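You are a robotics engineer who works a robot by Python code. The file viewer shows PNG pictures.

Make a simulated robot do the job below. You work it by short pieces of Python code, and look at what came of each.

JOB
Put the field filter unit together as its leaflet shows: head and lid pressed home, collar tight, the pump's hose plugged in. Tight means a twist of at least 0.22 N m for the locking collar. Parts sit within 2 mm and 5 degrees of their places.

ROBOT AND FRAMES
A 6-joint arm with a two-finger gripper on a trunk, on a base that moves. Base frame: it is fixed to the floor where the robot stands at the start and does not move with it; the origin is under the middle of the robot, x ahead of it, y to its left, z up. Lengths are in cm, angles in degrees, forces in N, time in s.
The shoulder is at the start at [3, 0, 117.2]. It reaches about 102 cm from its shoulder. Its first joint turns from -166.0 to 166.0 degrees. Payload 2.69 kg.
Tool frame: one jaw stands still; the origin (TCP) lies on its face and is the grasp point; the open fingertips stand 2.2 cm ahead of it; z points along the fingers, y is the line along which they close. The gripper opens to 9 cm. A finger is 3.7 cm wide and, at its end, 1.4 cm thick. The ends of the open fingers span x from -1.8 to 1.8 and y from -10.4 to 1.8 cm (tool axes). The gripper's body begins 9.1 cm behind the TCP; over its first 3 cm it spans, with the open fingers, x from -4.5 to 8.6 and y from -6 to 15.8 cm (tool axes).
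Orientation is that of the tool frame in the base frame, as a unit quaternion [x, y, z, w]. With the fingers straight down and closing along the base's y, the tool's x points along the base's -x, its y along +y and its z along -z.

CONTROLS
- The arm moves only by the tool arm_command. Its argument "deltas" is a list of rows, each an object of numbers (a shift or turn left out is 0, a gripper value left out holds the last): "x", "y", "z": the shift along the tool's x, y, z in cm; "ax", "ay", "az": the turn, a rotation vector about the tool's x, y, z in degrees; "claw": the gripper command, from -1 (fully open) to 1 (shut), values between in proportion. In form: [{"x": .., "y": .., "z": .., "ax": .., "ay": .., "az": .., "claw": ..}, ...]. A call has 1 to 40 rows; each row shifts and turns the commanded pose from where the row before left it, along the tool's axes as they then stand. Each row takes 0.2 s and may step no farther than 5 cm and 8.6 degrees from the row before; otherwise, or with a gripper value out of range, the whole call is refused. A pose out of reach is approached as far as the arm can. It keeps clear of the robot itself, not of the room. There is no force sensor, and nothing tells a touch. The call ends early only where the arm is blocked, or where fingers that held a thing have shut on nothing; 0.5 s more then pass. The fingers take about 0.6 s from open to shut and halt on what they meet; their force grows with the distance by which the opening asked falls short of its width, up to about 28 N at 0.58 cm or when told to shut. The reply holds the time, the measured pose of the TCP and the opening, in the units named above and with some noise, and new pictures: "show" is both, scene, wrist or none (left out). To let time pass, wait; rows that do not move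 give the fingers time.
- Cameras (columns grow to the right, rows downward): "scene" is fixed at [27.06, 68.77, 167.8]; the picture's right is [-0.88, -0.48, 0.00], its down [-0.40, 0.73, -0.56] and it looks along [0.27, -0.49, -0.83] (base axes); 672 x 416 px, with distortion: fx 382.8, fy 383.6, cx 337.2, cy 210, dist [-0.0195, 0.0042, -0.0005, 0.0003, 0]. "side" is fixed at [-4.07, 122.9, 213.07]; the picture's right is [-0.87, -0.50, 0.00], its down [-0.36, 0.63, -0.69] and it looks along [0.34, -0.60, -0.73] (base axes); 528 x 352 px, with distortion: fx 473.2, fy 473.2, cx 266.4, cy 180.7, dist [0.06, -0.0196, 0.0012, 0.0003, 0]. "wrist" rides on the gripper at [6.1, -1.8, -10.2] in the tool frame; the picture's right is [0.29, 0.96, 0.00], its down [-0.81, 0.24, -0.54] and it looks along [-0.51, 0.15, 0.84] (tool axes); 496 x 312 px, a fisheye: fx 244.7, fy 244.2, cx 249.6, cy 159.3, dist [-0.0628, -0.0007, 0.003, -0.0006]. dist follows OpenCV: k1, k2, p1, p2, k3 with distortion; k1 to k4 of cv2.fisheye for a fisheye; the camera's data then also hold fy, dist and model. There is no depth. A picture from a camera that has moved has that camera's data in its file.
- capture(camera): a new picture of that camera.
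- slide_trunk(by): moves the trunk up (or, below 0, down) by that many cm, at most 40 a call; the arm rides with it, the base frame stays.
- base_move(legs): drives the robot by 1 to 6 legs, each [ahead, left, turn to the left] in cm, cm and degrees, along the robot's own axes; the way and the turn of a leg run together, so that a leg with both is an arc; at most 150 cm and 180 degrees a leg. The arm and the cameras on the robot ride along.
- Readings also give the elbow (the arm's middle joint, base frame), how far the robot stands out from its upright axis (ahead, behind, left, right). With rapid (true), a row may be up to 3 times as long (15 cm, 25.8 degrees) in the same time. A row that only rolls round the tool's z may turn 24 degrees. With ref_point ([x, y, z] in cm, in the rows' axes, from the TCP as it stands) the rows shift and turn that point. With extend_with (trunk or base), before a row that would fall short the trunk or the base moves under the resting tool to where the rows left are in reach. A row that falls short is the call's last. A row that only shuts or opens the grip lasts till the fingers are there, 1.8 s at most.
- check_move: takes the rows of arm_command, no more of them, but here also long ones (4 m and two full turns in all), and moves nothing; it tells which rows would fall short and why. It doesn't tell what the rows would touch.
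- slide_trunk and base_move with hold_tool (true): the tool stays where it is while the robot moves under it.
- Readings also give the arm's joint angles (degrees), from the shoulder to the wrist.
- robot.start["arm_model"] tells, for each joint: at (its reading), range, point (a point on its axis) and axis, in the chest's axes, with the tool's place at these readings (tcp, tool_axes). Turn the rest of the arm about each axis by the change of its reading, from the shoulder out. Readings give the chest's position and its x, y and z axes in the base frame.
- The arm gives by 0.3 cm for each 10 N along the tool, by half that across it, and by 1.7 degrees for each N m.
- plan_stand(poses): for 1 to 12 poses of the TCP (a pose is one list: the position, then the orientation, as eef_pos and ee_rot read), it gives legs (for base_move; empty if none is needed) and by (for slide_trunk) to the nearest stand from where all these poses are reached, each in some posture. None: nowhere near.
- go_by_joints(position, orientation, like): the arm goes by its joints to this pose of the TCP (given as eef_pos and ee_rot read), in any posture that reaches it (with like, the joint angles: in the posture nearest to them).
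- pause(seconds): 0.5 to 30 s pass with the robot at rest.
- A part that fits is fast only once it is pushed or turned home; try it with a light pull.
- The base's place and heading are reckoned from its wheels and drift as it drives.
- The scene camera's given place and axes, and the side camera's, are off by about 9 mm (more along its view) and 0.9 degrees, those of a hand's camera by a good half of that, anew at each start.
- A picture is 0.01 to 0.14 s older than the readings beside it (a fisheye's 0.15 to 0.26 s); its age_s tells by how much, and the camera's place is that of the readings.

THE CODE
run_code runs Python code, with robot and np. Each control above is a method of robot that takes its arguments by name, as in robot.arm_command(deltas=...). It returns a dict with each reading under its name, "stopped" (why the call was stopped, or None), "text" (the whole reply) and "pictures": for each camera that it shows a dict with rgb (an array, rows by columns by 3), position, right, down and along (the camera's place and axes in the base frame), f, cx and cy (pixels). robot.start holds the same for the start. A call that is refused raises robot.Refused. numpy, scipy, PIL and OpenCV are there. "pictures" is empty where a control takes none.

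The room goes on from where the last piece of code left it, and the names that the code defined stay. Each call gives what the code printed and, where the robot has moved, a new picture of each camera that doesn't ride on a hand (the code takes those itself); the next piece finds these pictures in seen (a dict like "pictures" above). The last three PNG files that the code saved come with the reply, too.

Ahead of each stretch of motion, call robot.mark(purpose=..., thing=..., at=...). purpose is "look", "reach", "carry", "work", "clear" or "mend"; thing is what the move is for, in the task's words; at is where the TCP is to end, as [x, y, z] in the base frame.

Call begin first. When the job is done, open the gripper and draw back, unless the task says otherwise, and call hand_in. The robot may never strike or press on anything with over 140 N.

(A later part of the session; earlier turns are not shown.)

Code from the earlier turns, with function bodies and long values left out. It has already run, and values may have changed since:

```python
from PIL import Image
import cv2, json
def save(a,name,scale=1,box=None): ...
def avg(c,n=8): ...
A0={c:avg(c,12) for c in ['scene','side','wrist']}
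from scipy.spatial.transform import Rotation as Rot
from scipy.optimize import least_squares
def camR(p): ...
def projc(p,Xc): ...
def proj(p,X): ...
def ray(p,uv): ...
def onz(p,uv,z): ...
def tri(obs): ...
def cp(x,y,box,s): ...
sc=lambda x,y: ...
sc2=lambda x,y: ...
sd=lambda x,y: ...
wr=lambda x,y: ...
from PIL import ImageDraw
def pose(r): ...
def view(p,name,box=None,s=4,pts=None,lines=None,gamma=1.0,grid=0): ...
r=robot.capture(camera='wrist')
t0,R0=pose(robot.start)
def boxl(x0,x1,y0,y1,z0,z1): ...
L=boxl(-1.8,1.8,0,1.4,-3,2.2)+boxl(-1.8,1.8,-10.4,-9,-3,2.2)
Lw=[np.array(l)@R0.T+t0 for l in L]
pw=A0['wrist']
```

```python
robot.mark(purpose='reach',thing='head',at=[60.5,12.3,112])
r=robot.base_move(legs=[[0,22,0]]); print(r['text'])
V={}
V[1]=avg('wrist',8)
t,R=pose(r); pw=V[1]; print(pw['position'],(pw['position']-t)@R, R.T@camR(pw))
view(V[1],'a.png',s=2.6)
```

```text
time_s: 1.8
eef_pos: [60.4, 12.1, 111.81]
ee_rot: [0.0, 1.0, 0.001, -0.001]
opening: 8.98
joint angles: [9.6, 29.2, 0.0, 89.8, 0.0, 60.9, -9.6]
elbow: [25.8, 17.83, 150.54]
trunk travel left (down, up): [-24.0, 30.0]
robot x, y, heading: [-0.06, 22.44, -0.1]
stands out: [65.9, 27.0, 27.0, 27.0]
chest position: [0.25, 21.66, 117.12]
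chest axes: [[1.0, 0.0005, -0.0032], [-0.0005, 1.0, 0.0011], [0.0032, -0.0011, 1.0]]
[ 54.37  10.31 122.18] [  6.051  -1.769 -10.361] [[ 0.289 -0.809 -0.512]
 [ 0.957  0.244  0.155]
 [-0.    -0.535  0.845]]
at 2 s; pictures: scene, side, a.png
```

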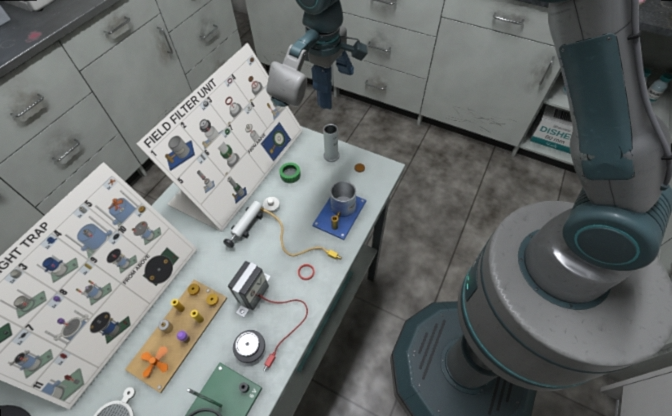

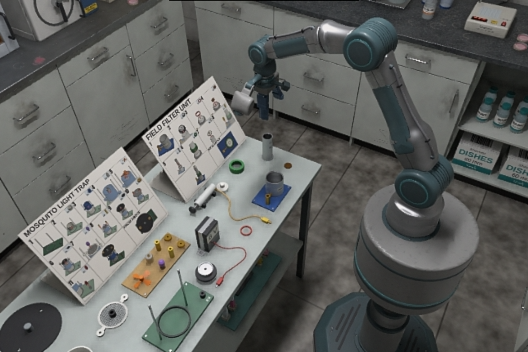

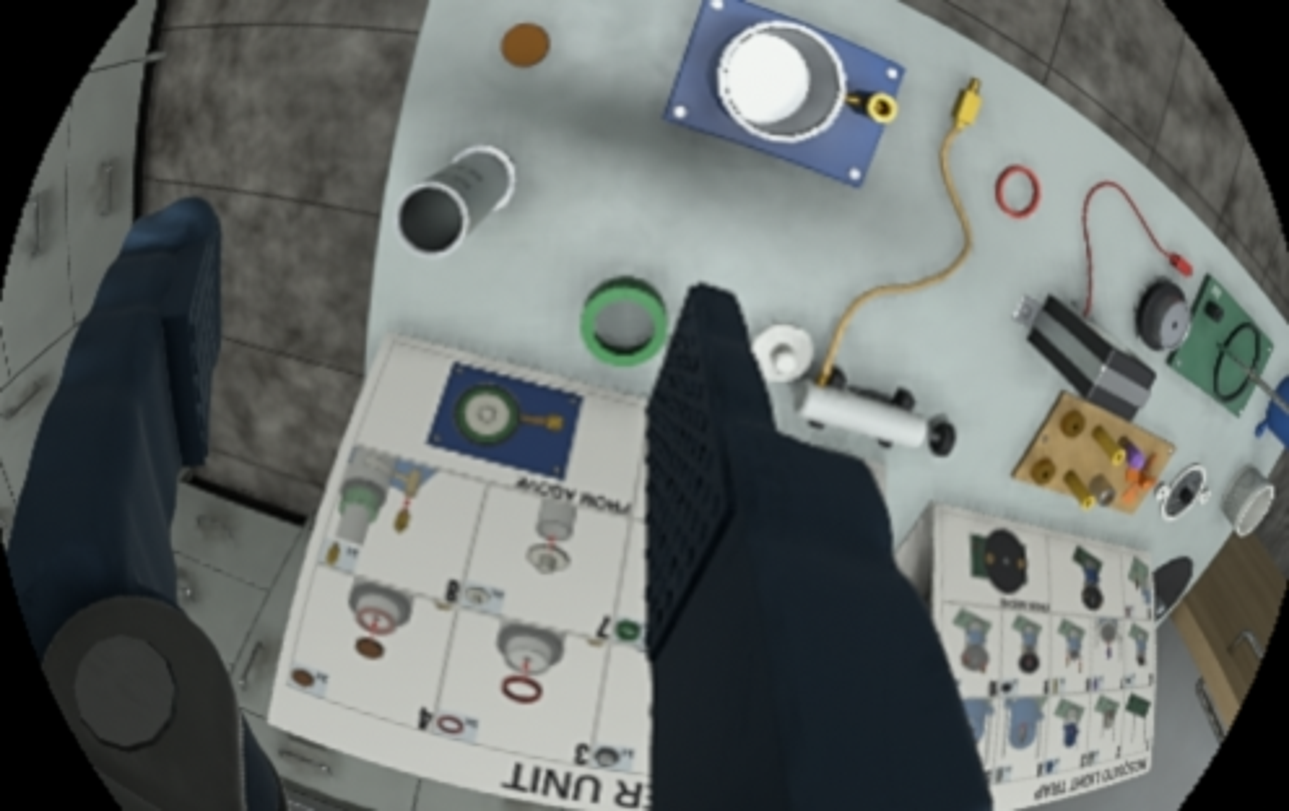

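```python
from scipy.spatial.transform import Slerp
RD=np.diag([-1.,1,-1])
def Rz(a): return Rot.from_euler('z',a,degrees=True).as_matrix()
def Rx(a): return Rot.from_euler('x',a,degrees=True).as_matrix()
def Ry(a): return Rot.from_euler('y',a,degrees=True).as_matrix()
def yaw(a): return Rz(a)@RD
CM=np.array([6.1,-1.8,-10.2])
u,s_,vt=np.linalg.svd(R0.T@camR(A0['wrist'])+R.T@camR(V[1])); CR=u@vt
def toolfromcam(p):
    Rt=camR(p)@CR.T; return p['position']-Rt@CM,Rt
S={'t':toolfromcam(V[1])[0],'R':toolfromcam(V[1])[1],'claw':-1.0}
LOG=[]
def claw_of(op): return float(np.clip(1-2*op/9.0,-1,1))
def mkrows(wps,step=4.0,astep=8.0,start=None):
    t,R=start or (S['t'],S['R']); rows=[]
    for w in wps:
        t1=np.array(w[0],float); R1=R if w[1] is None else w[1]
        op=w[2] if len(w)>2 else None; st=w[3] if len(w)>3 else step
        rv=Rot.from_matrix(R.T@R1).as_rotvec(degrees=True); ang=np.linalg.norm(rv)
        n=max(1,int(np.ceil(max(np.linalg.norm(t1-t)/st,ang/astep)-1e-6)))
        dt=(t1-t)/n; dR=Rot.from_rotvec(rv/n,degrees=True).as_matrix()
        for i in range(n):
            d=R.T@dt; row=dict(x=d[0],y=d[1],z=d[2],ax=rv[0]/n,ay=rv[1]/n,az=rv[2]/n)
            row={k:float(v) for k,v in row.items() if abs(v)>1e-7}
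            if op is not None and i==0: row['claw']=claw_of(op)
            rows.append(row or {'x':0.0}); t=t+dt; R=R@dR
    return rows,t,R
def report(r,n=6):
    p=avg('wrist',n); k=max(V)+1; V[k]=p
    t,R=toolfromcam(p); p['t']=t;p['R']=R;p['op']=r['opening'];p['r']=r;p['tc']=S['t'].copy();p['Rc']=S['R'].copy()
    print(f"V{k} time {r['time_s']} stopped={r['stopped']} op={r['opening']} cmd={S['t']} cam->tcp={t} read={r['eef_pos']} rot err={Rot.from_matrix(R@S['R'].T).as_rotvec(degrees=True)} J={r['joint angles']} trunk={r['trunk travel left (down, up)']}")
    return p
def go(wps,step=4.0,astep=8.0,n=6,**kw):
    rows,t,R=mkrows(wps,step,astep)
    assert len(rows)<=40,len(rows)
    r=robot.arm_command(deltas=rows,**kw)
    S['t'],S['R']=t,R
    if r['stopped']: print(r['text'])
    return report(r,n)
for k in [1]: V[k]['t'],V[k]['R']=toolfromcam(V[k]); V[k]['op']=8.98
print(S)
W=[([56,24,106],yaw(45)),([52.5,38,101],yaw(90),7.5),([51.3,55,95],yaw(90))]
print(robot.check_move(deltas=mkrows(W)[0])['text'])
robot.mark(purpose='reach',thing='head',at=[51.8,59.3,85.5])
p=go(W[:1]); view(p,'a.png',s=2.6)
E={2:{c:avg(c,4) for c in ['scene','side']}}
p=go(W[1:2]); view(p,'b.png',s=2.6)
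E[3]={c:avg(c,4) for c in ['scene','side']}
view(V[1],None,(95,120,260,312),6).rotate(180).save('c.png')
```

```text
{'t': array([ 60.428,  12.127, 111.958]), 'R': array([[-1.   , -0.001, -0.004],
       [-0.001,  1.   ,  0.001],
       [ 0.004,  0.001, -1.   ]]), 'claw': -1.0}
every row is in reach
V2 time 3.5 stopped=None op=8.98 cmd=[ 56.  24. 106.] cam->tcp=[ 56.156  24.119 105.921] read=[56.22, 24.13, 105.73] rot err=[-0.031 -0.066 -0.036] J=[-2.5, 27.2, 0.0, 103.9, 0.0, 48.7, -42.4] trunk=[-24.0, 30.0]
V3 time 5.8 stopped=None op=7.47 cmd=[ 52.5  38.  101. ] cam->tcp=[ 52.568  38.309 101.274] read=[52.47, 38.22, 101.18] rot err=[-0.074  0.051 -0.066] J=[-18.3, 30.2, 0.0, 107.6, -0.1, 42.1, -71.5] trunk=[-24.0, 30.0]
at 6 s; pictures: scene, side, a.png, b.png, c.png
```

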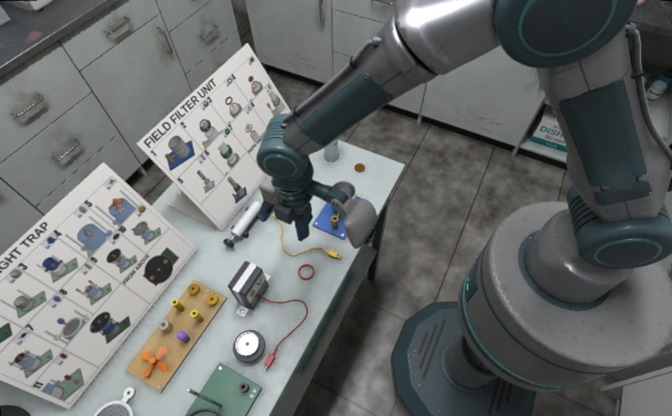

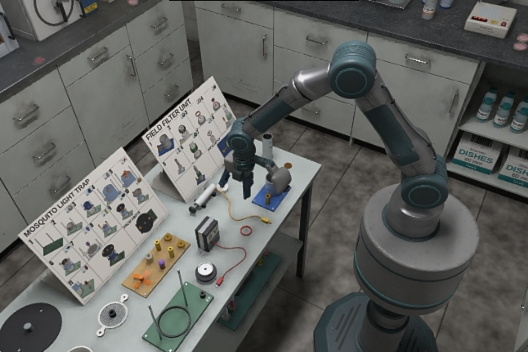

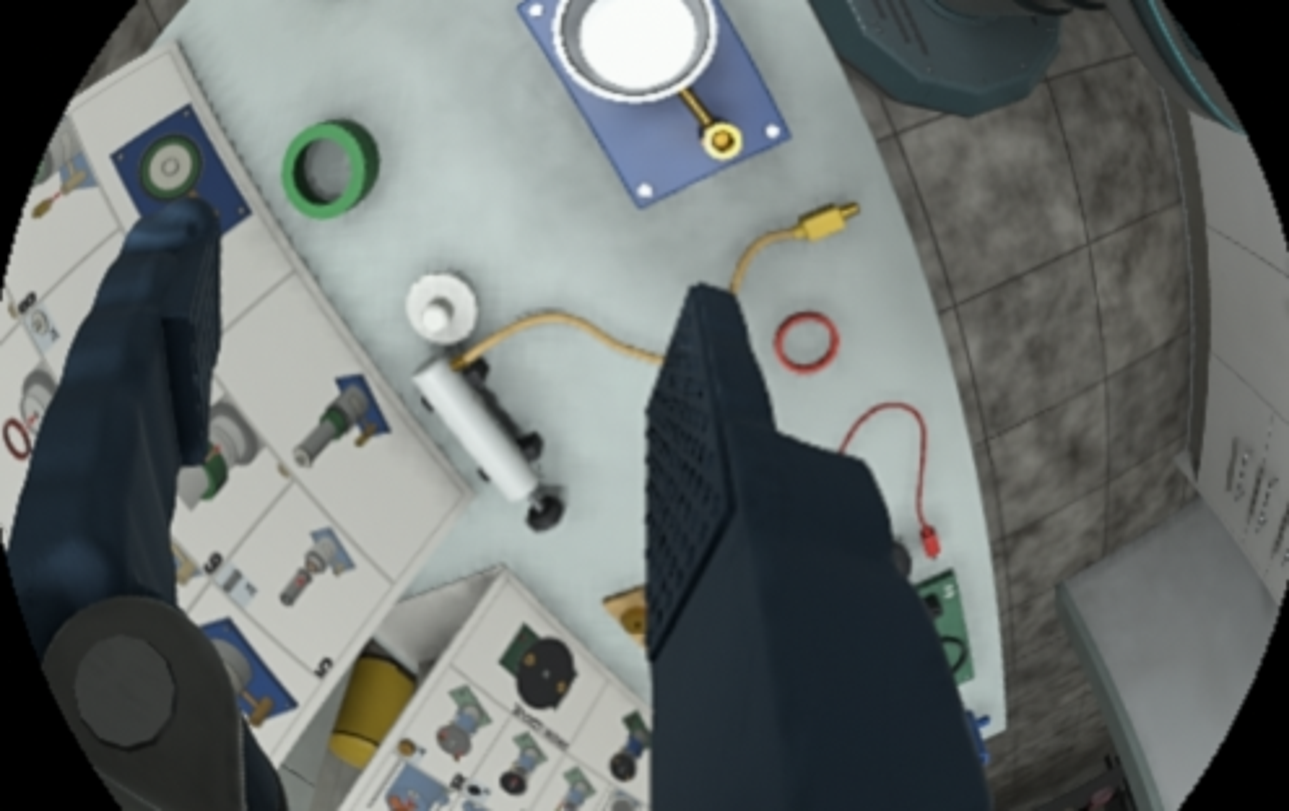

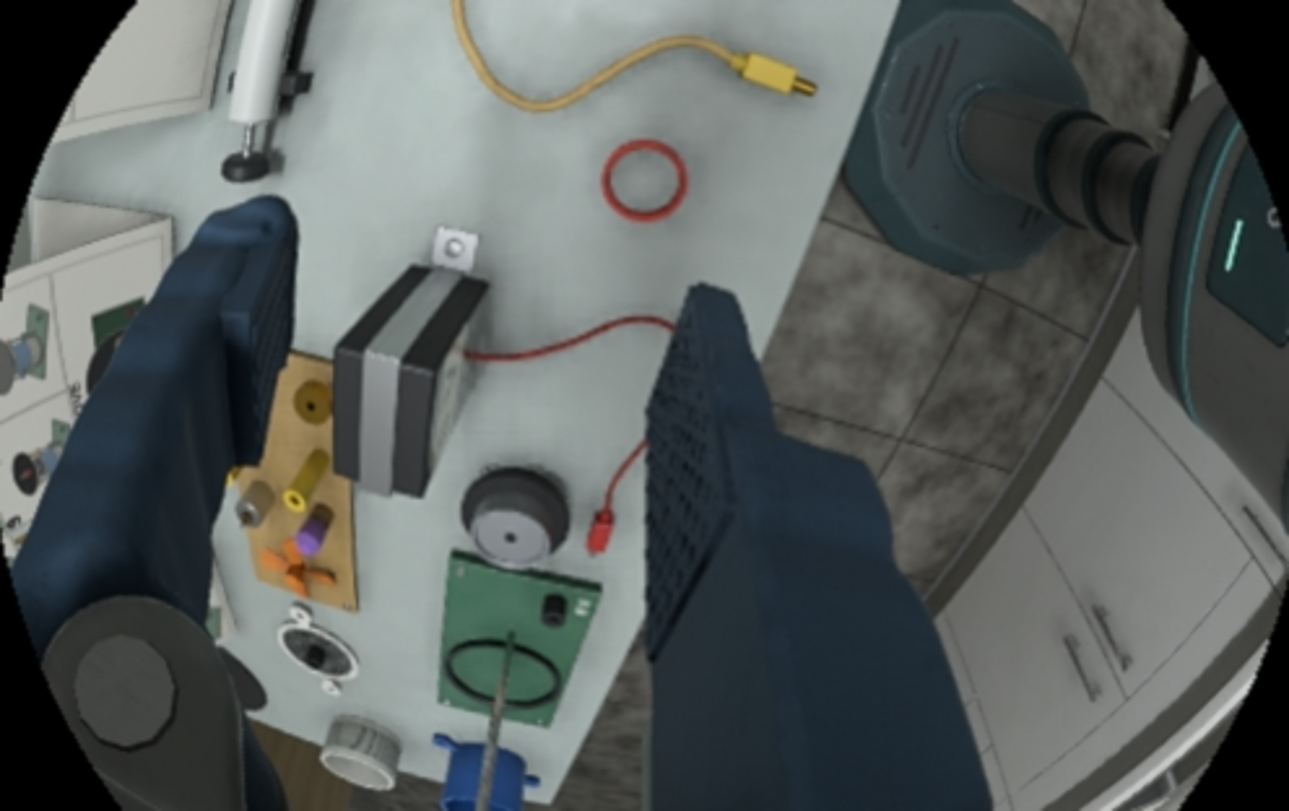

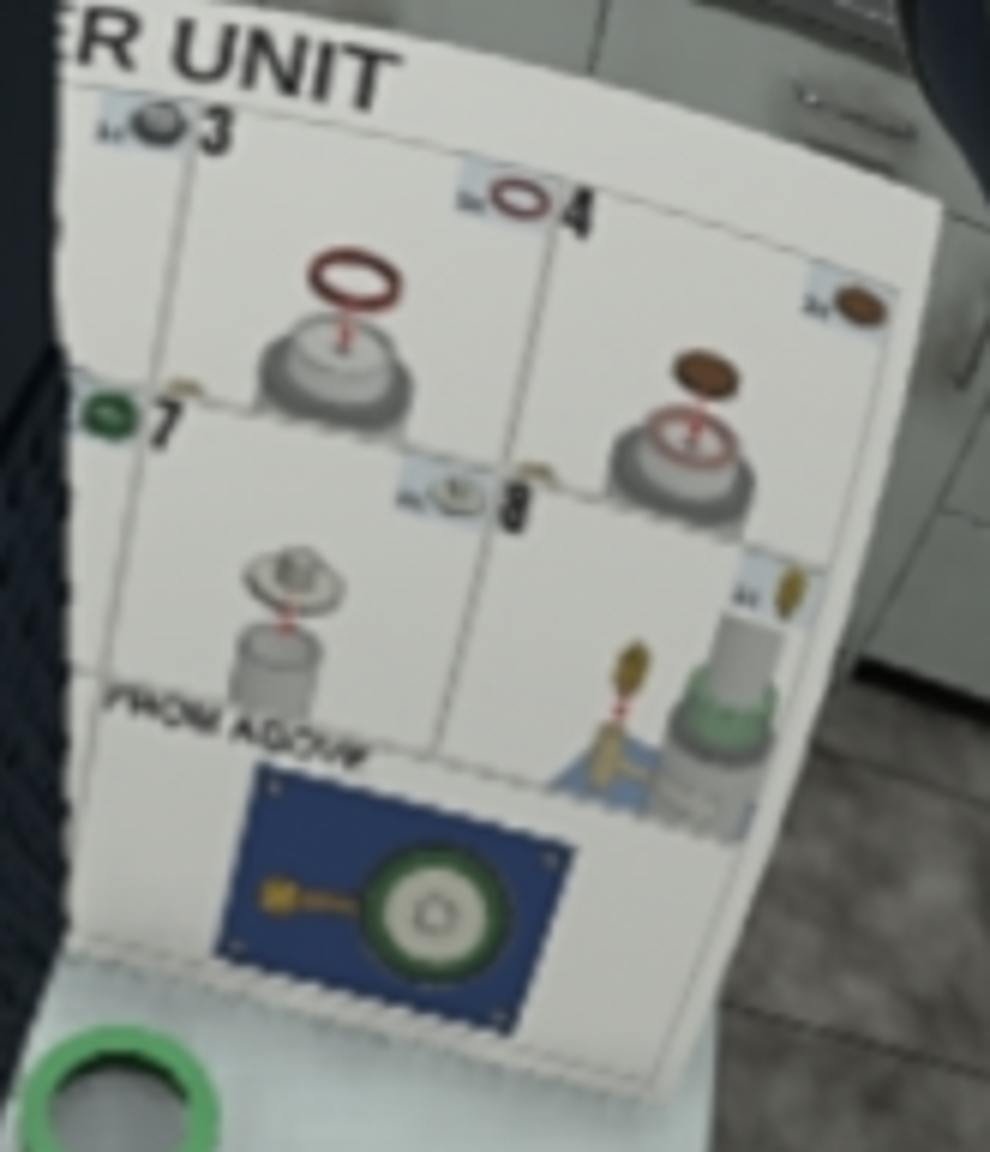

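```python
p=go([([51.3,56,93],yaw(90),7.0)]); view(p,'a.png',s=2.6)
E[4]={c:avg(c,6) for c in ['scene','side']}
view(E[4]['scene'],'b.png',(180,220,380,400),6,gamma=0.8)
view(E[4]['side'],'c.png',(160,180,290,300),8,gamma=0.8)
```

```text
V4 time 7.3 stopped=None op=7.0 cmd=[51.3 56.  93. ] cam->tcp=[51.265 56.421 93.152] read=[51.35, 56.29, 93.1] rot err=[-0.368  0.043 -0.21 ] J=[-35.6, 45.4, 0.0, 93.8, -0.3, 40.9, -54.0] trunk=[-24.0, 30.0]
at 7 s; pictures: scene, side, a.png, b.png, c.png
```

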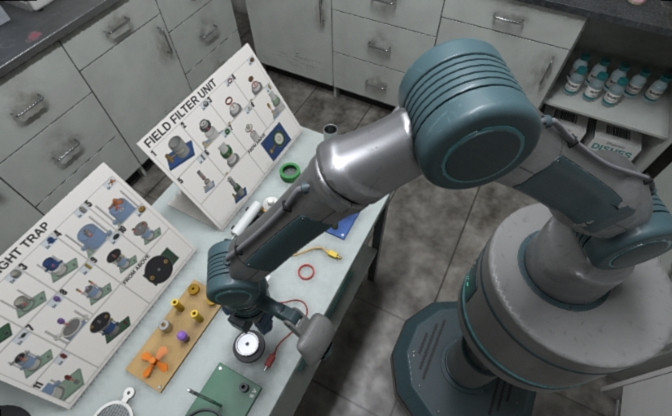

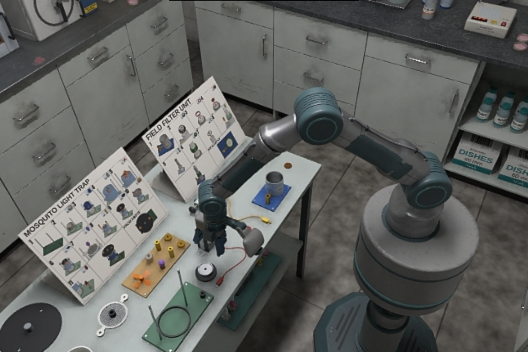

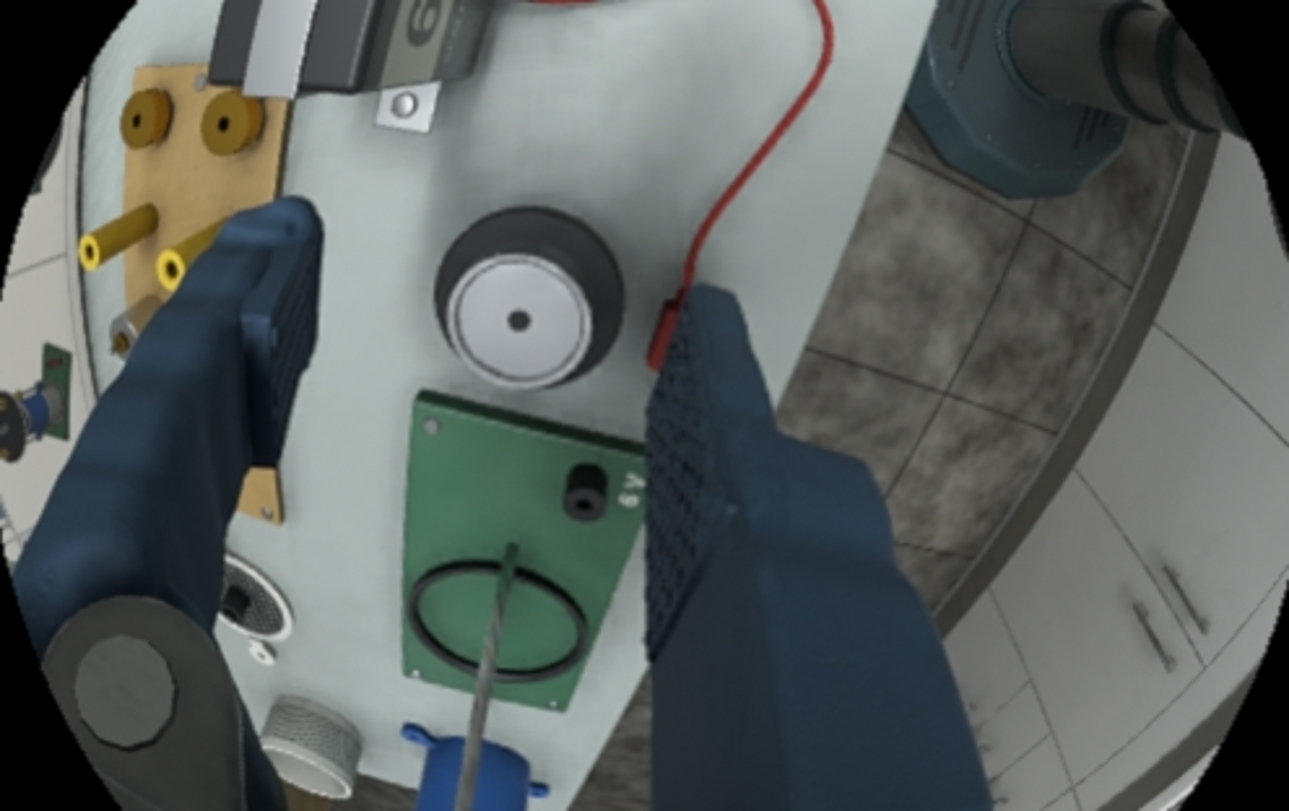

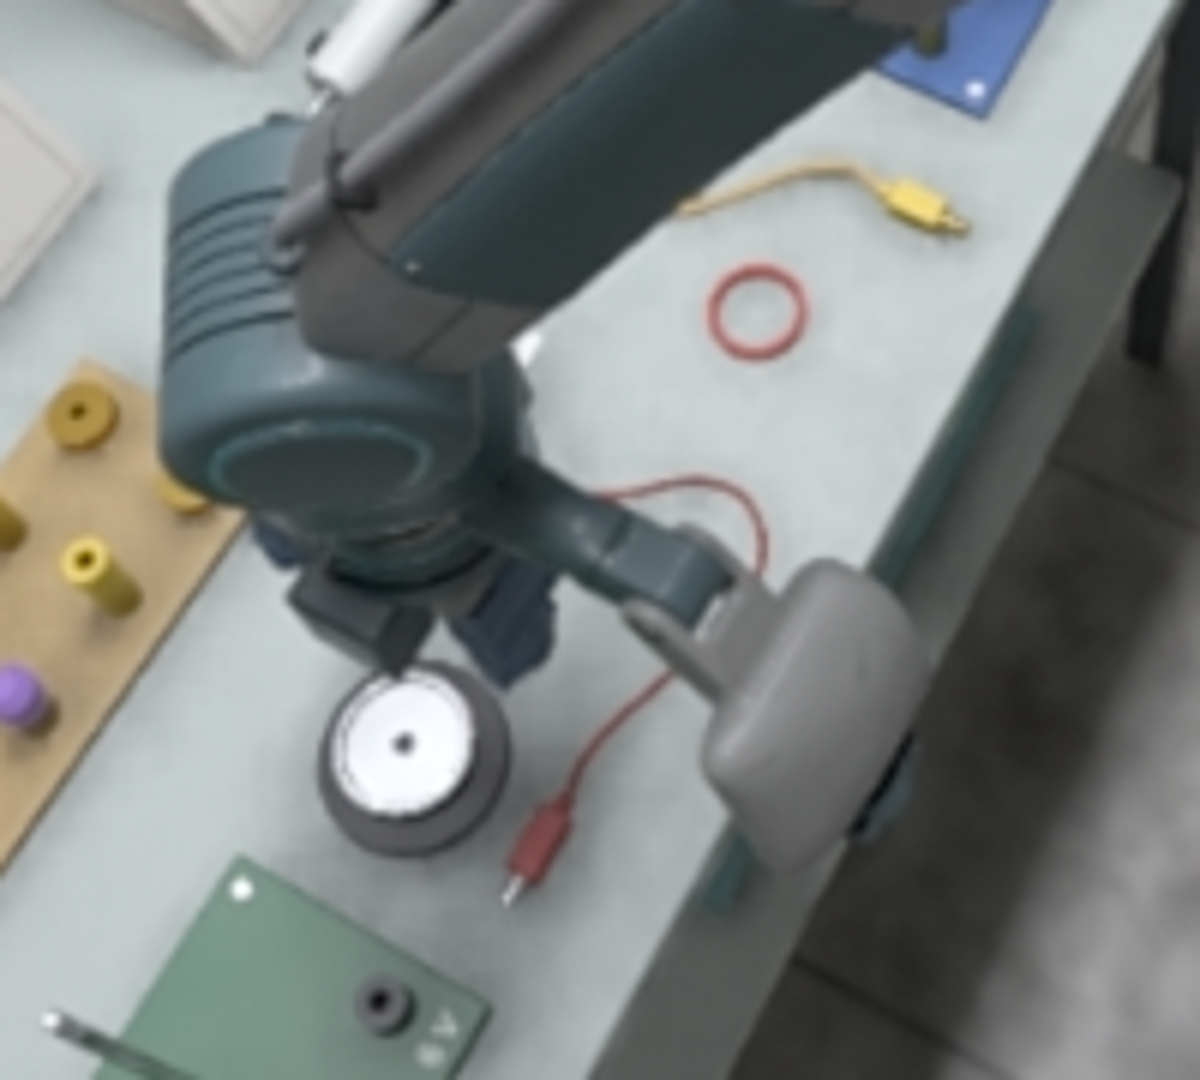

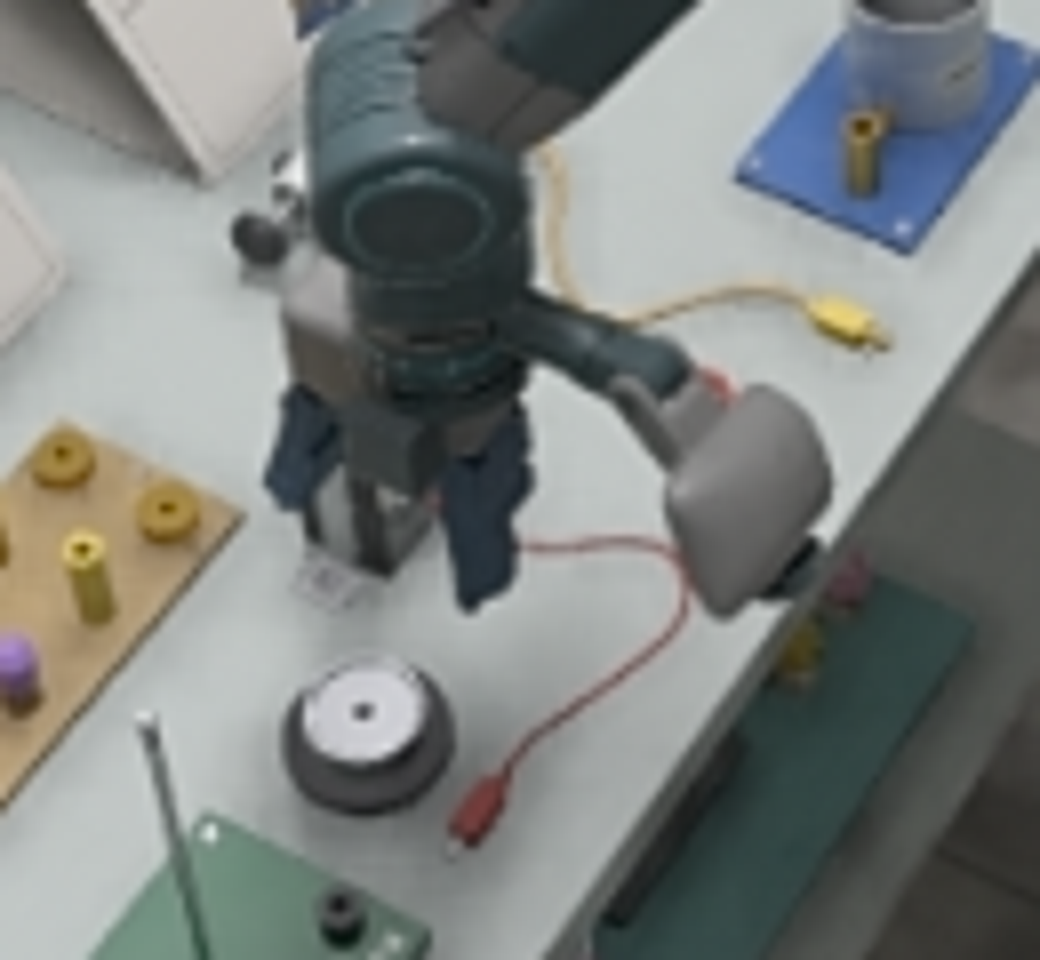

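```python
from scipy.ndimage import map_coordinates, gaussian_filter, gaussian_filter1d
V[0]=A0['wrist']; V[0]['t'],V[0]['R']=toolfromcam(V[0])
w26=lambda x,y:cp(x,y,(0,0),2.6); w55=lambda x,y:cp(x,y,(280,20),5.5)
OB={
0:dict(disc=w55(244,187),scrA=w55(580,170),scrB=w55(501,364),scrC=w55(725,488),sock=w55(813,402),ring=w55(922,509),funtop=w55(208,581),head=w55(1104,714)),
1:dict(scrA=w26(717,4),scrB=w26(679,111),scrC=w26(854,173),scrD=w26(892,73),sock=w26(881,107),disc=w26(525,45),ring=w26(1017,191),funtop=w26(433,218),head=w26(1177,324),sp1=w26(1118,457),sp2=w26(1086,502)),
2:dict(scrB=w26(535,9),scrC=w26(645,190),scrD=w26(772,131),sock=w26(722,140),ring=w26(806,342)),
3:dict(ring=w26(645,180),head=w26(510,537),nut1=w26(311,406),sp1=w26(294,500),gs1=w26(461,570)),
4:dict(head=w26(519,320),gs1=w26(431,427),nut1=w26(223,124),nut2=w26(136,121),sp2=w26(89,252),sp1=w26(171,269),gsock=w26(586,504),ws1=w26(200,81),ws2=w26(267,512)),
'scene':dict(disc=sc(798,288),funtop=sc(653,95),sock=sc(675,543),ring=sc(531,809),scrA=sc(812,454),scrC=sc(581,567),scrD=sc(713,624),head=sc2(584,623),gs1=sc2(422,768),nut1=sc2(371,354),nut2=sc2(258,291),sp1=sc2(265,439),sp2=sc2(147,373),gsock=sc2(560,881),ws1=sc2(348,302),ws2=sc2(56,883)),
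'side':dict(disc=sd(790,478),funtop=sd(686,331),sock=sd(690,629),ring=sd(581,803),scrA=sd(793,583),scrC=sd(622,652),scrD=sd(714,692),head=sd(377,994),gs1=sd(281,1070),sp1=sd(203,893),sp2=sd(135,859),ws2=sd(74,1120)),
}
def img(k): return A0[k] if isinstance(k,str) else V[k]
def blob(p,uv,sign,sig=1.3,rad=2):
    g=p['rgb'].mean(2); f=sign*(gaussian_filter(g,sig)-gaussian_filter(g,sig*1.6))
    xs=np.arange(-rad,rad+.01,.05); X,Y=np.meshgrid(xs+uv[0],xs+uv[1]); v=map_coordinates(f,[Y,X],order=3)
    i=np.unravel_index(v.argmax(),v.shape); return np.array([X[i],Y[i]])
for k,o in OB.items():
    for n,uv in o.items():
        if n.startswith('scr') or n in('gs1','head'):
            u2=blob(img(k),uv,-1 if n=='head' else 1,sig=2.6 if k==4 else 1.4)
            print(k,n,u2-uv,end='; ')
            if np.abs(u2-uv).max()<0.8: o[n]=u2
CIRC={}; EDG={}
def camk(k,he,dv):
    p=dict(img(k))
    if isinstance(k,str):
        Rc=Rot.from_rotvec(dv[3:],degrees=True).as_matrix()@camR(p); pos=p['position']+dv[:3]
    else:
        Rt=Rot.from_rotvec(dv[3:],degrees=True).as_matrix()@p['R']; tt=p['t']+dv[:3]
        Rc=Rt@Rot.from_rotvec(he[3:],degrees=True).as_matrix()@CR; pos=tt+Rt@(CM+he[:3]); p['tt']=tt;p['Rt']=Rt
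    p['position']=pos;p['right'],p['down'],p['along']=Rc.T
    return p
def circres(p,uv,c):
    X=np.atleast_2d(onz(p,uv,c[2])); a=np.arctan2(X[:,1]-c[1],X[:,0]-c[0])
    e=np.stack([np.cos(a),np.sin(a),0*a],1); tg=np.stack([-np.sin(a),np.cos(a),0*a],1)
    Q=c[:3]+c[3]*e; q=proj(p,Q); T=proj(p,Q+0.01*tg)-q; T/=np.linalg.norm(T,axis=1)[:,None]
    d=uv-q; return d[:,0]*T[:,1]-d[:,1]*T[:,0]
BA={'he':np.zeros(6),'dv':{},'X':{}}
def bundle(sp=0.08,sr=0.1,extra=None,verbose=True):
    ks=list(OB); names=sorted({n for o in OB.values() for n in o if sum(n in q for q in OB.values())>1})
    X0=[BA['X'].get(n) if n in BA['X'] else tri([(img(k),OB[k][n]) for k in ks if n in OB[k]])[0] for n in names]
    x0=np.r_[BA['he'],np.concatenate([BA['dv'].get(k,np.zeros(6)) for k in ks]),np.concatenate(X0)]
    def un(x): return x[:6],dict(zip(ks,x[6:6+6*len(ks)].reshape(-1,6))),dict(zip(names,x[6+6*len(ks):].reshape(-1,3)))
    def f(x):
        he,dv,X=un(x); res=[he[:3]/0.4,he[3:]/0.45]
        for k in ks:
            s=(0.9,0.8) if isinstance(k,str) else ((0.4,0.4) if k==0 else (sp,sr))
            res+=[dv[k][:3]/s[0],dv[k][3:]/s[1]]
            p=camk(k,he,dv[k]); ns=[n for n in OB[k] if n in X]
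            e=((proj(p,np.array([X[n] for n in ns]))-np.array([OB[k][n] for n in ns]))/0.25).ravel()
            res.append(np.sign(e)*np.sqrt(2*4*(np.sqrt(1+e*e/4)-1)))
        if extra: res.append(extra(he,dv,X))
        return np.concatenate(res)
    s=least_squares(f,x0); he,dv,X=un(s.x); BA.update(he=he,dv=dv,X=X)
    cov=np.linalg.inv(s.jac.T@s.jac); sd_=np.sqrt(np.diag(cov))
    print('\ncost',s.cost,len(s.fun),'he',he,'sd',sd_[:6])
    if verbose:
        for k in ks:
            p=camk(k,he,dv[k]); print(k,dv[k],{n:np.round(proj(p,X[n])[0]-OB[k][n],1).tolist() for n in OB[k] if n in X and np.abs(proj(p,X[n])[0]-OB[k][n]).max()>0.45})
        for n in names: print(n,X[n],un(sd_)[2][n])
def cam(k): return camk(k,BA['he'],BA['dv'].get(k,np.zeros(6)))
bundle()
```

```text
0 scrA [-0.1  0.2]; 0 scrB [0.15 0.2 ]; 0 scrC [-1.25 -2.  ]; 0 head [0.5 0.1]; 1 scrA [ 0.15 -0.9 ]; 1 scrB [0.45 0.4 ]; 1 scrC [0.45 0.45]; 1 scrD [0.2 0.2]; 1 head [-0.5  0.6]; 2 scrB [0.35 0.55]; 2 scrC [0.1  0.35]; 2 scrD [0.4  0.15]; 3 head [0.3 0.4]; 3 gs1 [ 0.35 -0.2 ]; 4 head [0.2 0.3]; 4 gs1 [0.75 0.1 ]; scene scrA [ 0.75 -2.  ]; scene scrC [0.6  0.05]; scene scrD [-0.05  0.05]; scene head [0.05 0.15]; scene gs1 [0.05 0.3 ]; side scrA [ 0.5 -2. ]; side scrC [-2. -2.]; side scrD [-0.2  -1.05]; side head [0.   0.15]; side gs1 [-0.15  0.5 ]; 
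cost 29.826149497017806 180 he [-0.337 -0.091  0.248 -0.176 -0.293 -0.209] sd [0.153 0.148 0.362 0.126 0.189 0.229]
0 [-0.228  0.023 -0.08  -0.084 -0.098 -0.058] {}
1 [-0.021 -0.021  0.049 -0.006  0.007 -0.011] {}
2 [ 0.048  0.047 -0.018  0.008 -0.043  0.057] {}
3 [-0.01   0.008 -0.049  0.024  0.039  0.04 ] {'gs1': [-0.2, 0.6]}
4 [-0.008 -0.032  0.012 -0.047  0.006 -0.071] {}
scene [ 0.171  0.247  0.378  0.948 -0.171 -1.08 ] {'scrC': [-0.5, -0.0]}
side [-0.22  -0.649  0.83   0.416 -0.095 -0.076] {}
disc [55.469  2.292 80.466] [0.15  0.145 0.465]
funtop [65.11   1.816 91.322] [0.179 0.176 0.436]
gs1 [57.703 66.581 82.039] [0.203 0.204 0.416]
gsock [50.764 67.298 83.675] [0.192 0.198 0.409]
head [54.769 59.878 84.211] [0.176 0.178 0.404]
nut1 [68.439 55.121 82.86 ] [0.201 0.189 0.412]
nut2 [73.935 55.129 82.953] [0.251 0.204 0.432]
ring [52.842 38.41  80.808] [0.124 0.124 0.417]
scrA [49.497 13.095 81.305] [0.115 0.107 0.442]
scrB [57.297 13.137 81.335] [0.135 0.125 0.445]
scrC [57.244 25.334 81.347] [0.126 0.118 0.428]
scrD [49.434 25.314 81.4  ] [0.104 0.1   0.426]
sock [52.316 23.917 85.358] [0.108 0.105 0.418]
sp1 [68.394 60.016 85.989] [0.212 0.201 0.404]
sp2 [73.996 60.06  85.915] [0.233 0.214 0.41 ]
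ws1 [71.221 53.583 81.514] [0.248 0.193 0.45 ]
ws2 [67.079 75.502 81.628] [0.254 0.246 0.429]
at 7 s; pictures: none, as the robot has not moved
```

```python
V4b=avg('wrist',30); V[4]['rgb']=V4b['rgb']
def stretch(p,lo,hi):
    q=dict(p); q['rgb']=np.clip((p['rgb']-lo)/(hi-lo),0,1)*255; return q
view(stretch(V[4],0,110),'a.png',(235,100,335,270),7,grid=10)
view(stretch(V[4],0,110),'b.png',(0,65,150,312),5,grid=10)
view(V[4],'c.png',(155,70,255,160),11,grid=10,gamma=0.7)
```

```text
at 7 s; pictures: a.png, b.png, c.png
```

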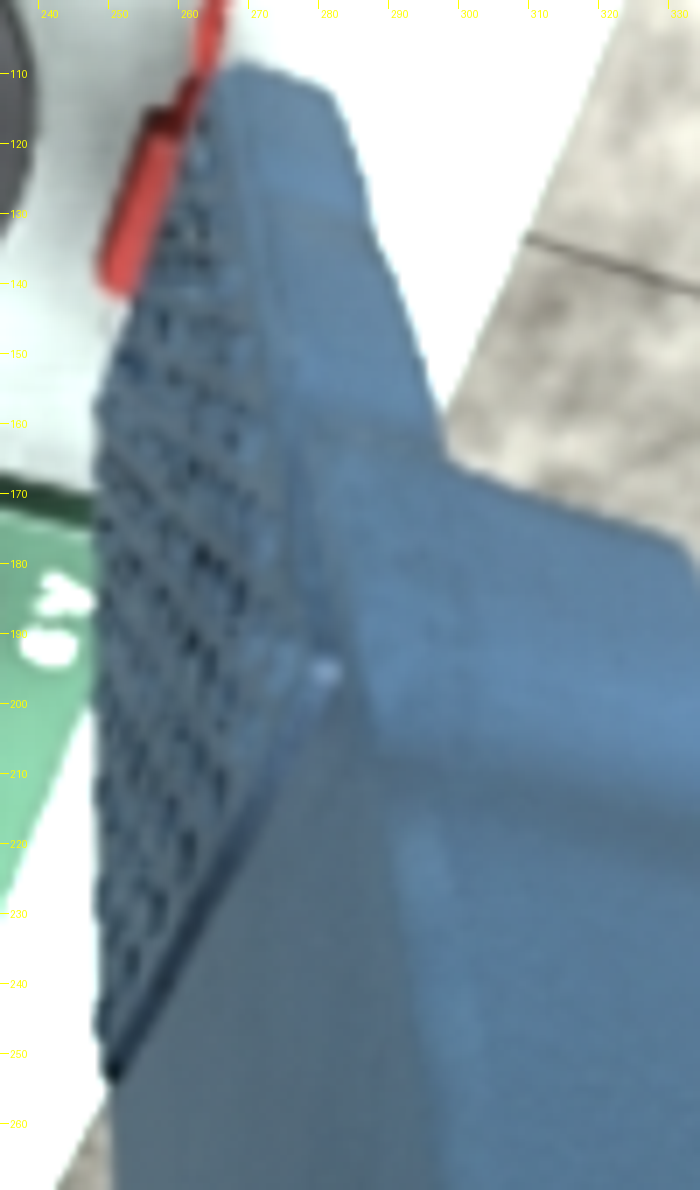

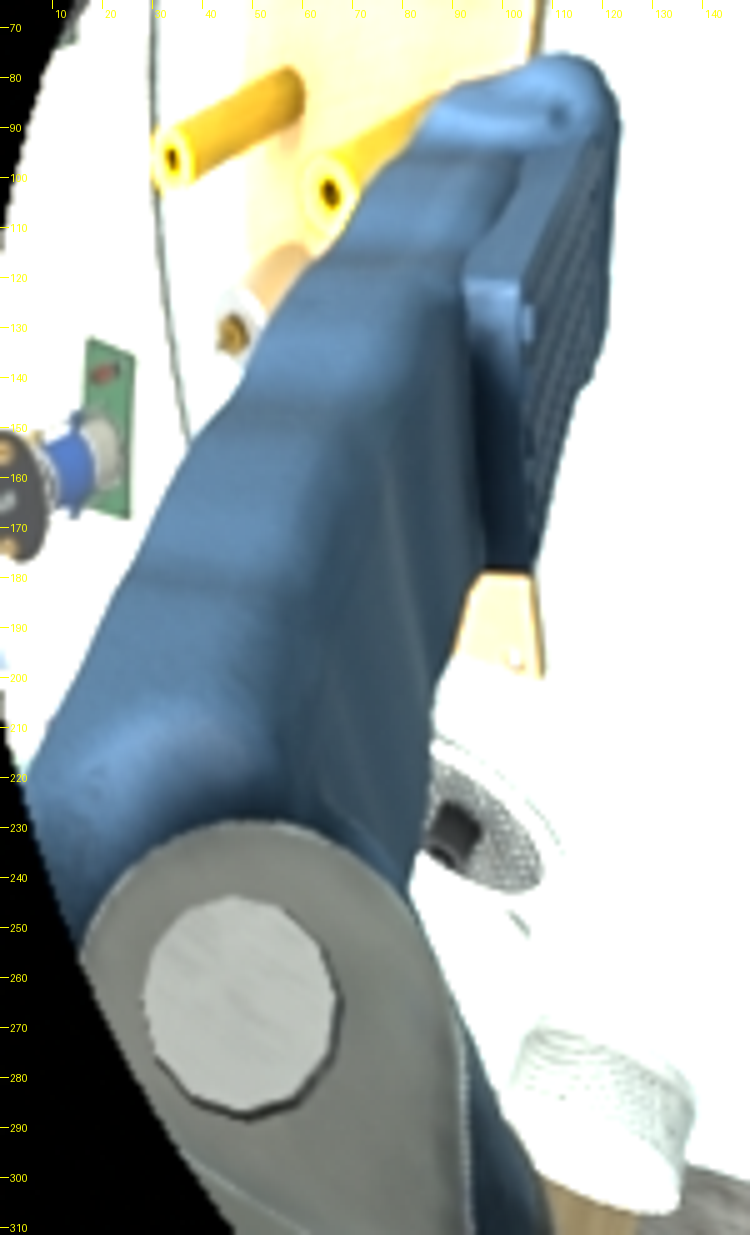

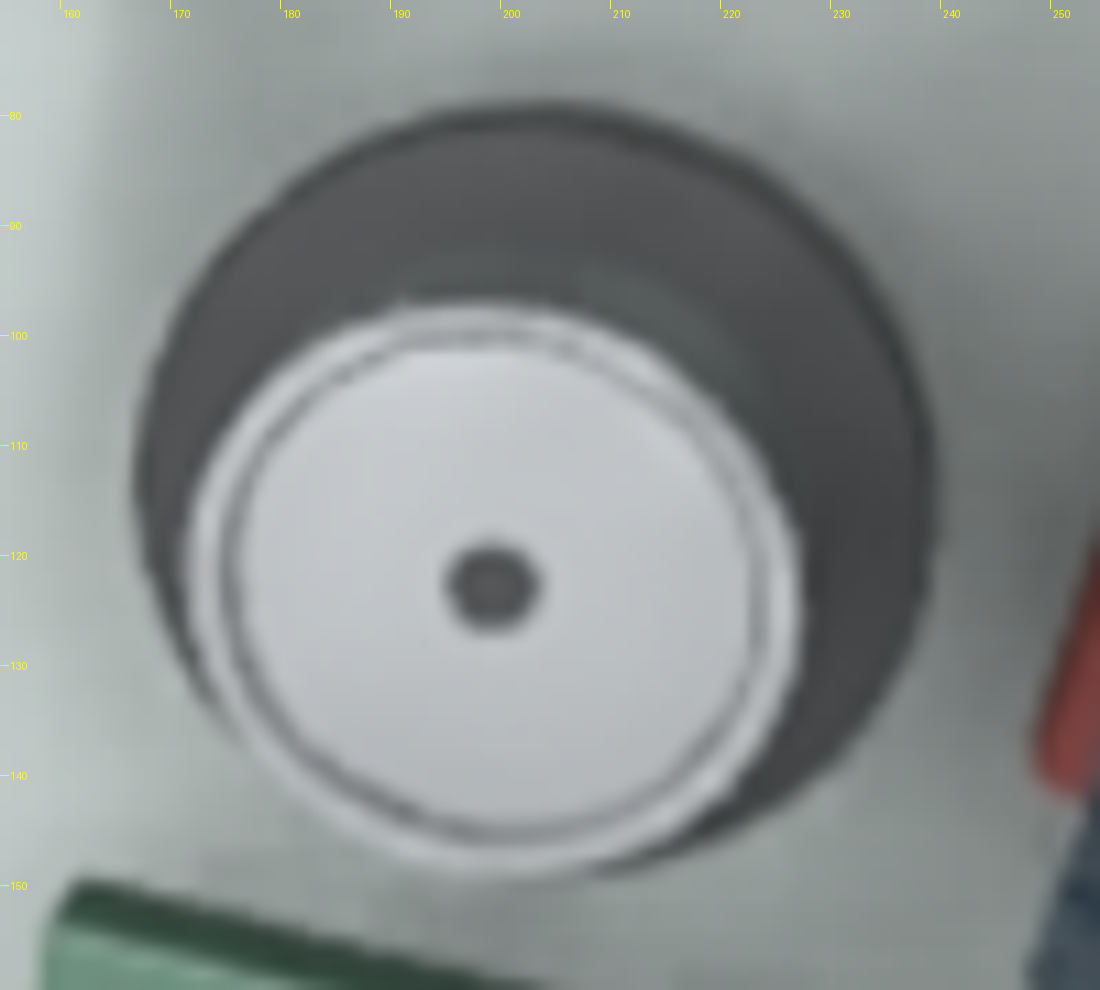

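```python
def toolcam():
    p=dict(V[1]); he=BA['he']; Rc=Rot.from_rotvec(he[3:],degrees=True).as_matrix()@CR
    p['position']=CM+he[:3]; p['right'],p['down'],p['along']=Rc.T; return p
def onx(p,uv,x):
    v=ray(p,uv); t=(x-p['position'][0])/v[:,0]; return np.squeeze(p['position']+v*t[:,None])
def sym(a,b):
    p=toolcam()
    s=least_squares(lambda x:np.r_[proj(p,[x[0],x[1],x[2]])[0]-a,proj(p,[-x[0],x[1],x[2]])[0]-b],[1.8,-2,0]); return s.x,s.fun
print('fixed tip',sym((264.5,109.5),(248,157)))
print('fixed base',sym((278.5,194),(249,252)))
print('mov base 7',sym((104.5,122),(106,179)))
print('mov tip 7',sym((122,85),(121,131)))
print('mov base 9',sym(w26(188,322),w26(204,464)))
print('mov base 7.5',sym(w26(250,318),w26(258,464)))
tc=toolcam()
for x in (1.5,1.85,2.3): print(x,'hinge',onx(tc,(48,265.5),x),'fixtip outer',onx(tc,(282,113),x),'step',onx(tc,(298,165),x),onx(tc,(332,177),x),'movtip',onx(tc,(117,77),x))
def circ(c,n=73,a0=0,a1=360):
    a=np.radians(np.linspace(a0,a1,n)); return np.c_[c[0]+c[3]*np.cos(a),c[1]+c[3]*np.sin(a),c[2]+0*a]
def ortho(p,cx,cy,z,half=5,ppc=50,gamma=1):
    # plan view: up=+X, left=+Y
    n=int(2*half*ppc); g=(np.arange(n)+.5)/ppc-half
    Yg,Xg=np.meshgrid(cy-g,cx-g); uv=proj(p,np.c_[Xg.ravel(),Yg.ravel(),np.full(n*n,z)]).astype(np.float32)
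    o=cv2.remap(np.asarray(p['rgb'],np.float32),uv[:,0].reshape(n,n),uv[:,1].reshape(n,n),cv2.INTER_CUBIC)
    return (255*(np.clip(o,0,255)/255)**gamma).astype(np.uint8)
def edges(p,c,sign,w=0.2,a0=0,a1=360,n=60,ch=None,thr=3):
    g=p['rgb'].mean(2) if ch is None else p['rgb']@np.array(ch,float)
    out=[]
    for a in np.radians(np.linspace(a0,a1,n,endpoint=False)):
        rs=np.linspace(c[3]-w,c[3]+w,41); X=np.c_[c[0]+rs*np.cos(a),c[1]+rs*np.sin(a),np.full(41,c[2])]; uv=proj(p,X)
        if uv.min()<1 or uv[:,0].max()>g.shape[1]-2 or uv[:,1].max()>g.shape[0]-2: continue
        v=map_coordinates(g,[uv[:,1],uv[:,0]],order=3); d=np.gradient(v)/np.linalg.norm(uv[1]-uv[0]); d=np.abs(d) if sign==0 else sign*d
        i=d.argmax()
        if 1<i<39 and d[i]>thr: out.append(uv[i])
    return np.array(out).reshape(-1,2)
def fitc(specs,c,fix=(),it=2,quiet=False):
    c=np.array(c,float); fr=[i for i in range(4) if i not in fix]
    for _ in range(it):
        ed=[(p,edges(p,c,**kw)) for p,kw in specs]; ed=[e for e in ed if len(e[1])>1]
        def f(x):
            cc=c.copy(); cc[fr]=x; return np.concatenate([circres(p,uv,cc) for p,uv in ed])
        s=least_squares(f,c[fr],loss='cauchy',f_scale=0.3); c[fr]=s.x
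    if not quiet: print(c,'n',[len(e[1]) for e in ed],'med res',np.median(np.abs(s.fun)).round(2))
    return c
print('hole'); fitc([(cam(4),dict(sign=1))],[54.77,59.88,84.2,0.35],fix=(2,))
print('boss'); cb=fitc([(cam(k),dict(sign=-1,w=0.25,a0=160,a1=380)) for k in(3,4)]+[(cam('scene'),dict(sign=-1,w=.3,a0=60,a1=260))],[54.77,59.88,84.4,2.35])
print('flange'); cf=fitc([(cam(k),dict(sign=1,w=0.3,a0=a,a1=a+30,n=10)) for k in(3,4) for a in(0,150)]+[(cam('scene'),dict(sign=1,w=.3,a0=-110,a1=60))],[54.77,59.88,82.4,3.35],fix=(0,1))
print('flange low'); cl=fitc([(cam(k),dict(sign=1,w=0.3,a0=200,a1=340)) for k in(3,4)]+[(cam('scene'),dict(sign=1,w=.3,a0=80,a1=240))],[54.77,59.88,81.8,3.35],fix=(0,1))
def mont(ims,name,cols=2):
    w=max(i.width for i in ims);h=max(i.height for i in ims); rows=(len(ims)+cols-1)//cols
    M=Image.new('RGB',(w*cols,h*rows))
    for i,m in enumerate(ims): M.paste(m,((i%cols)*w,(i//cols)*h))
    M.save(name)
def around(p,X,rad,size=560,**kw):
    u=proj(p,X)[0]; r=max(6,int(rad*p['f']/np.linalg.norm(np.array(X)-p['position'])))
    b=(int(u[0])-r,int(u[1])-r,int(u[0])+r,int(u[1])+r)
    return view(p,None,b,size/(2*r),**kw)
mont([around(cam(k),[54.77,59.88,82.7],5,gamma=0.6,size=440,lines=[circ(cb),circ(cf),circ(cl)]) for k in(0,1,3,4,'scene','side')],'a.png',3)
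mont([around(cam(k),[54.77,59.88,82.7],5,gamma=0.5,size=440) for k in(0,1,3,4,'scene','side')],'b.png',3)
```

```text
fixed tip (array([1.549, 0.252, 2.137]), array([ 0.204,  0.073, -0.225, -0.08 ]))
fixed base (array([ 1.527,  0.307, -4.558]), array([ 0.283,  0.141, -0.356, -0.194]))
mov base 7 (array([ 1.382, -6.139, -2.82 ]), array([-0.469, -0.004,  0.545, -0.053]))
mov tip 7 (array([ 1.386, -7.366,  1.168]), array([ 1.004,  0.108, -1.103, -0.032]))
mov base 9 (array([ 1.328, -7.417, -3.393]), array([-0.199,  0.012,  0.227, -0.041]))
mov base 7.5 (array([ 1.363, -6.493, -2.928]), array([-0.237,  0.002,  0.274, -0.032]))
1.5 hinge [ 1.5   -4.641 -8.64 ] fixtip outer [1.5   1.307 2.563] step [ 1.5    1.299 -2.568] [ 1.5    2.74  -2.788] movtip [ 1.5   -8.206  1.924]
1.85 hinge [ 1.85  -4.415 -8.748] fixtip outer [1.85  1.044 1.536] step [ 1.85   1.037 -3.175] [ 1.85   2.359 -3.376] movtip [ 1.85  -7.688  0.949]
2.3 hinge [ 2.3   -4.125 -8.886] fixtip outer [2.3   0.707 0.214] step [ 2.3    0.701 -3.954] [ 2.3    1.871 -4.132] movtip [ 2.3   -7.021 -0.305]
hole
[54.788 59.881 84.2    0.374] n [60] med res 0.2
boss
[54.785 59.905 84.438  2.449] n [57, 60, 60] med res 0.15
flange
[54.77  59.88  82.757  3.427] n [10, 10, 10, 10, 60] med res 0.08
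flange low
[54.77  59.88  81.787  3.398] n [58, 60, 60] med res 0.31
at 7 s; pictures: a.png, b.png
```

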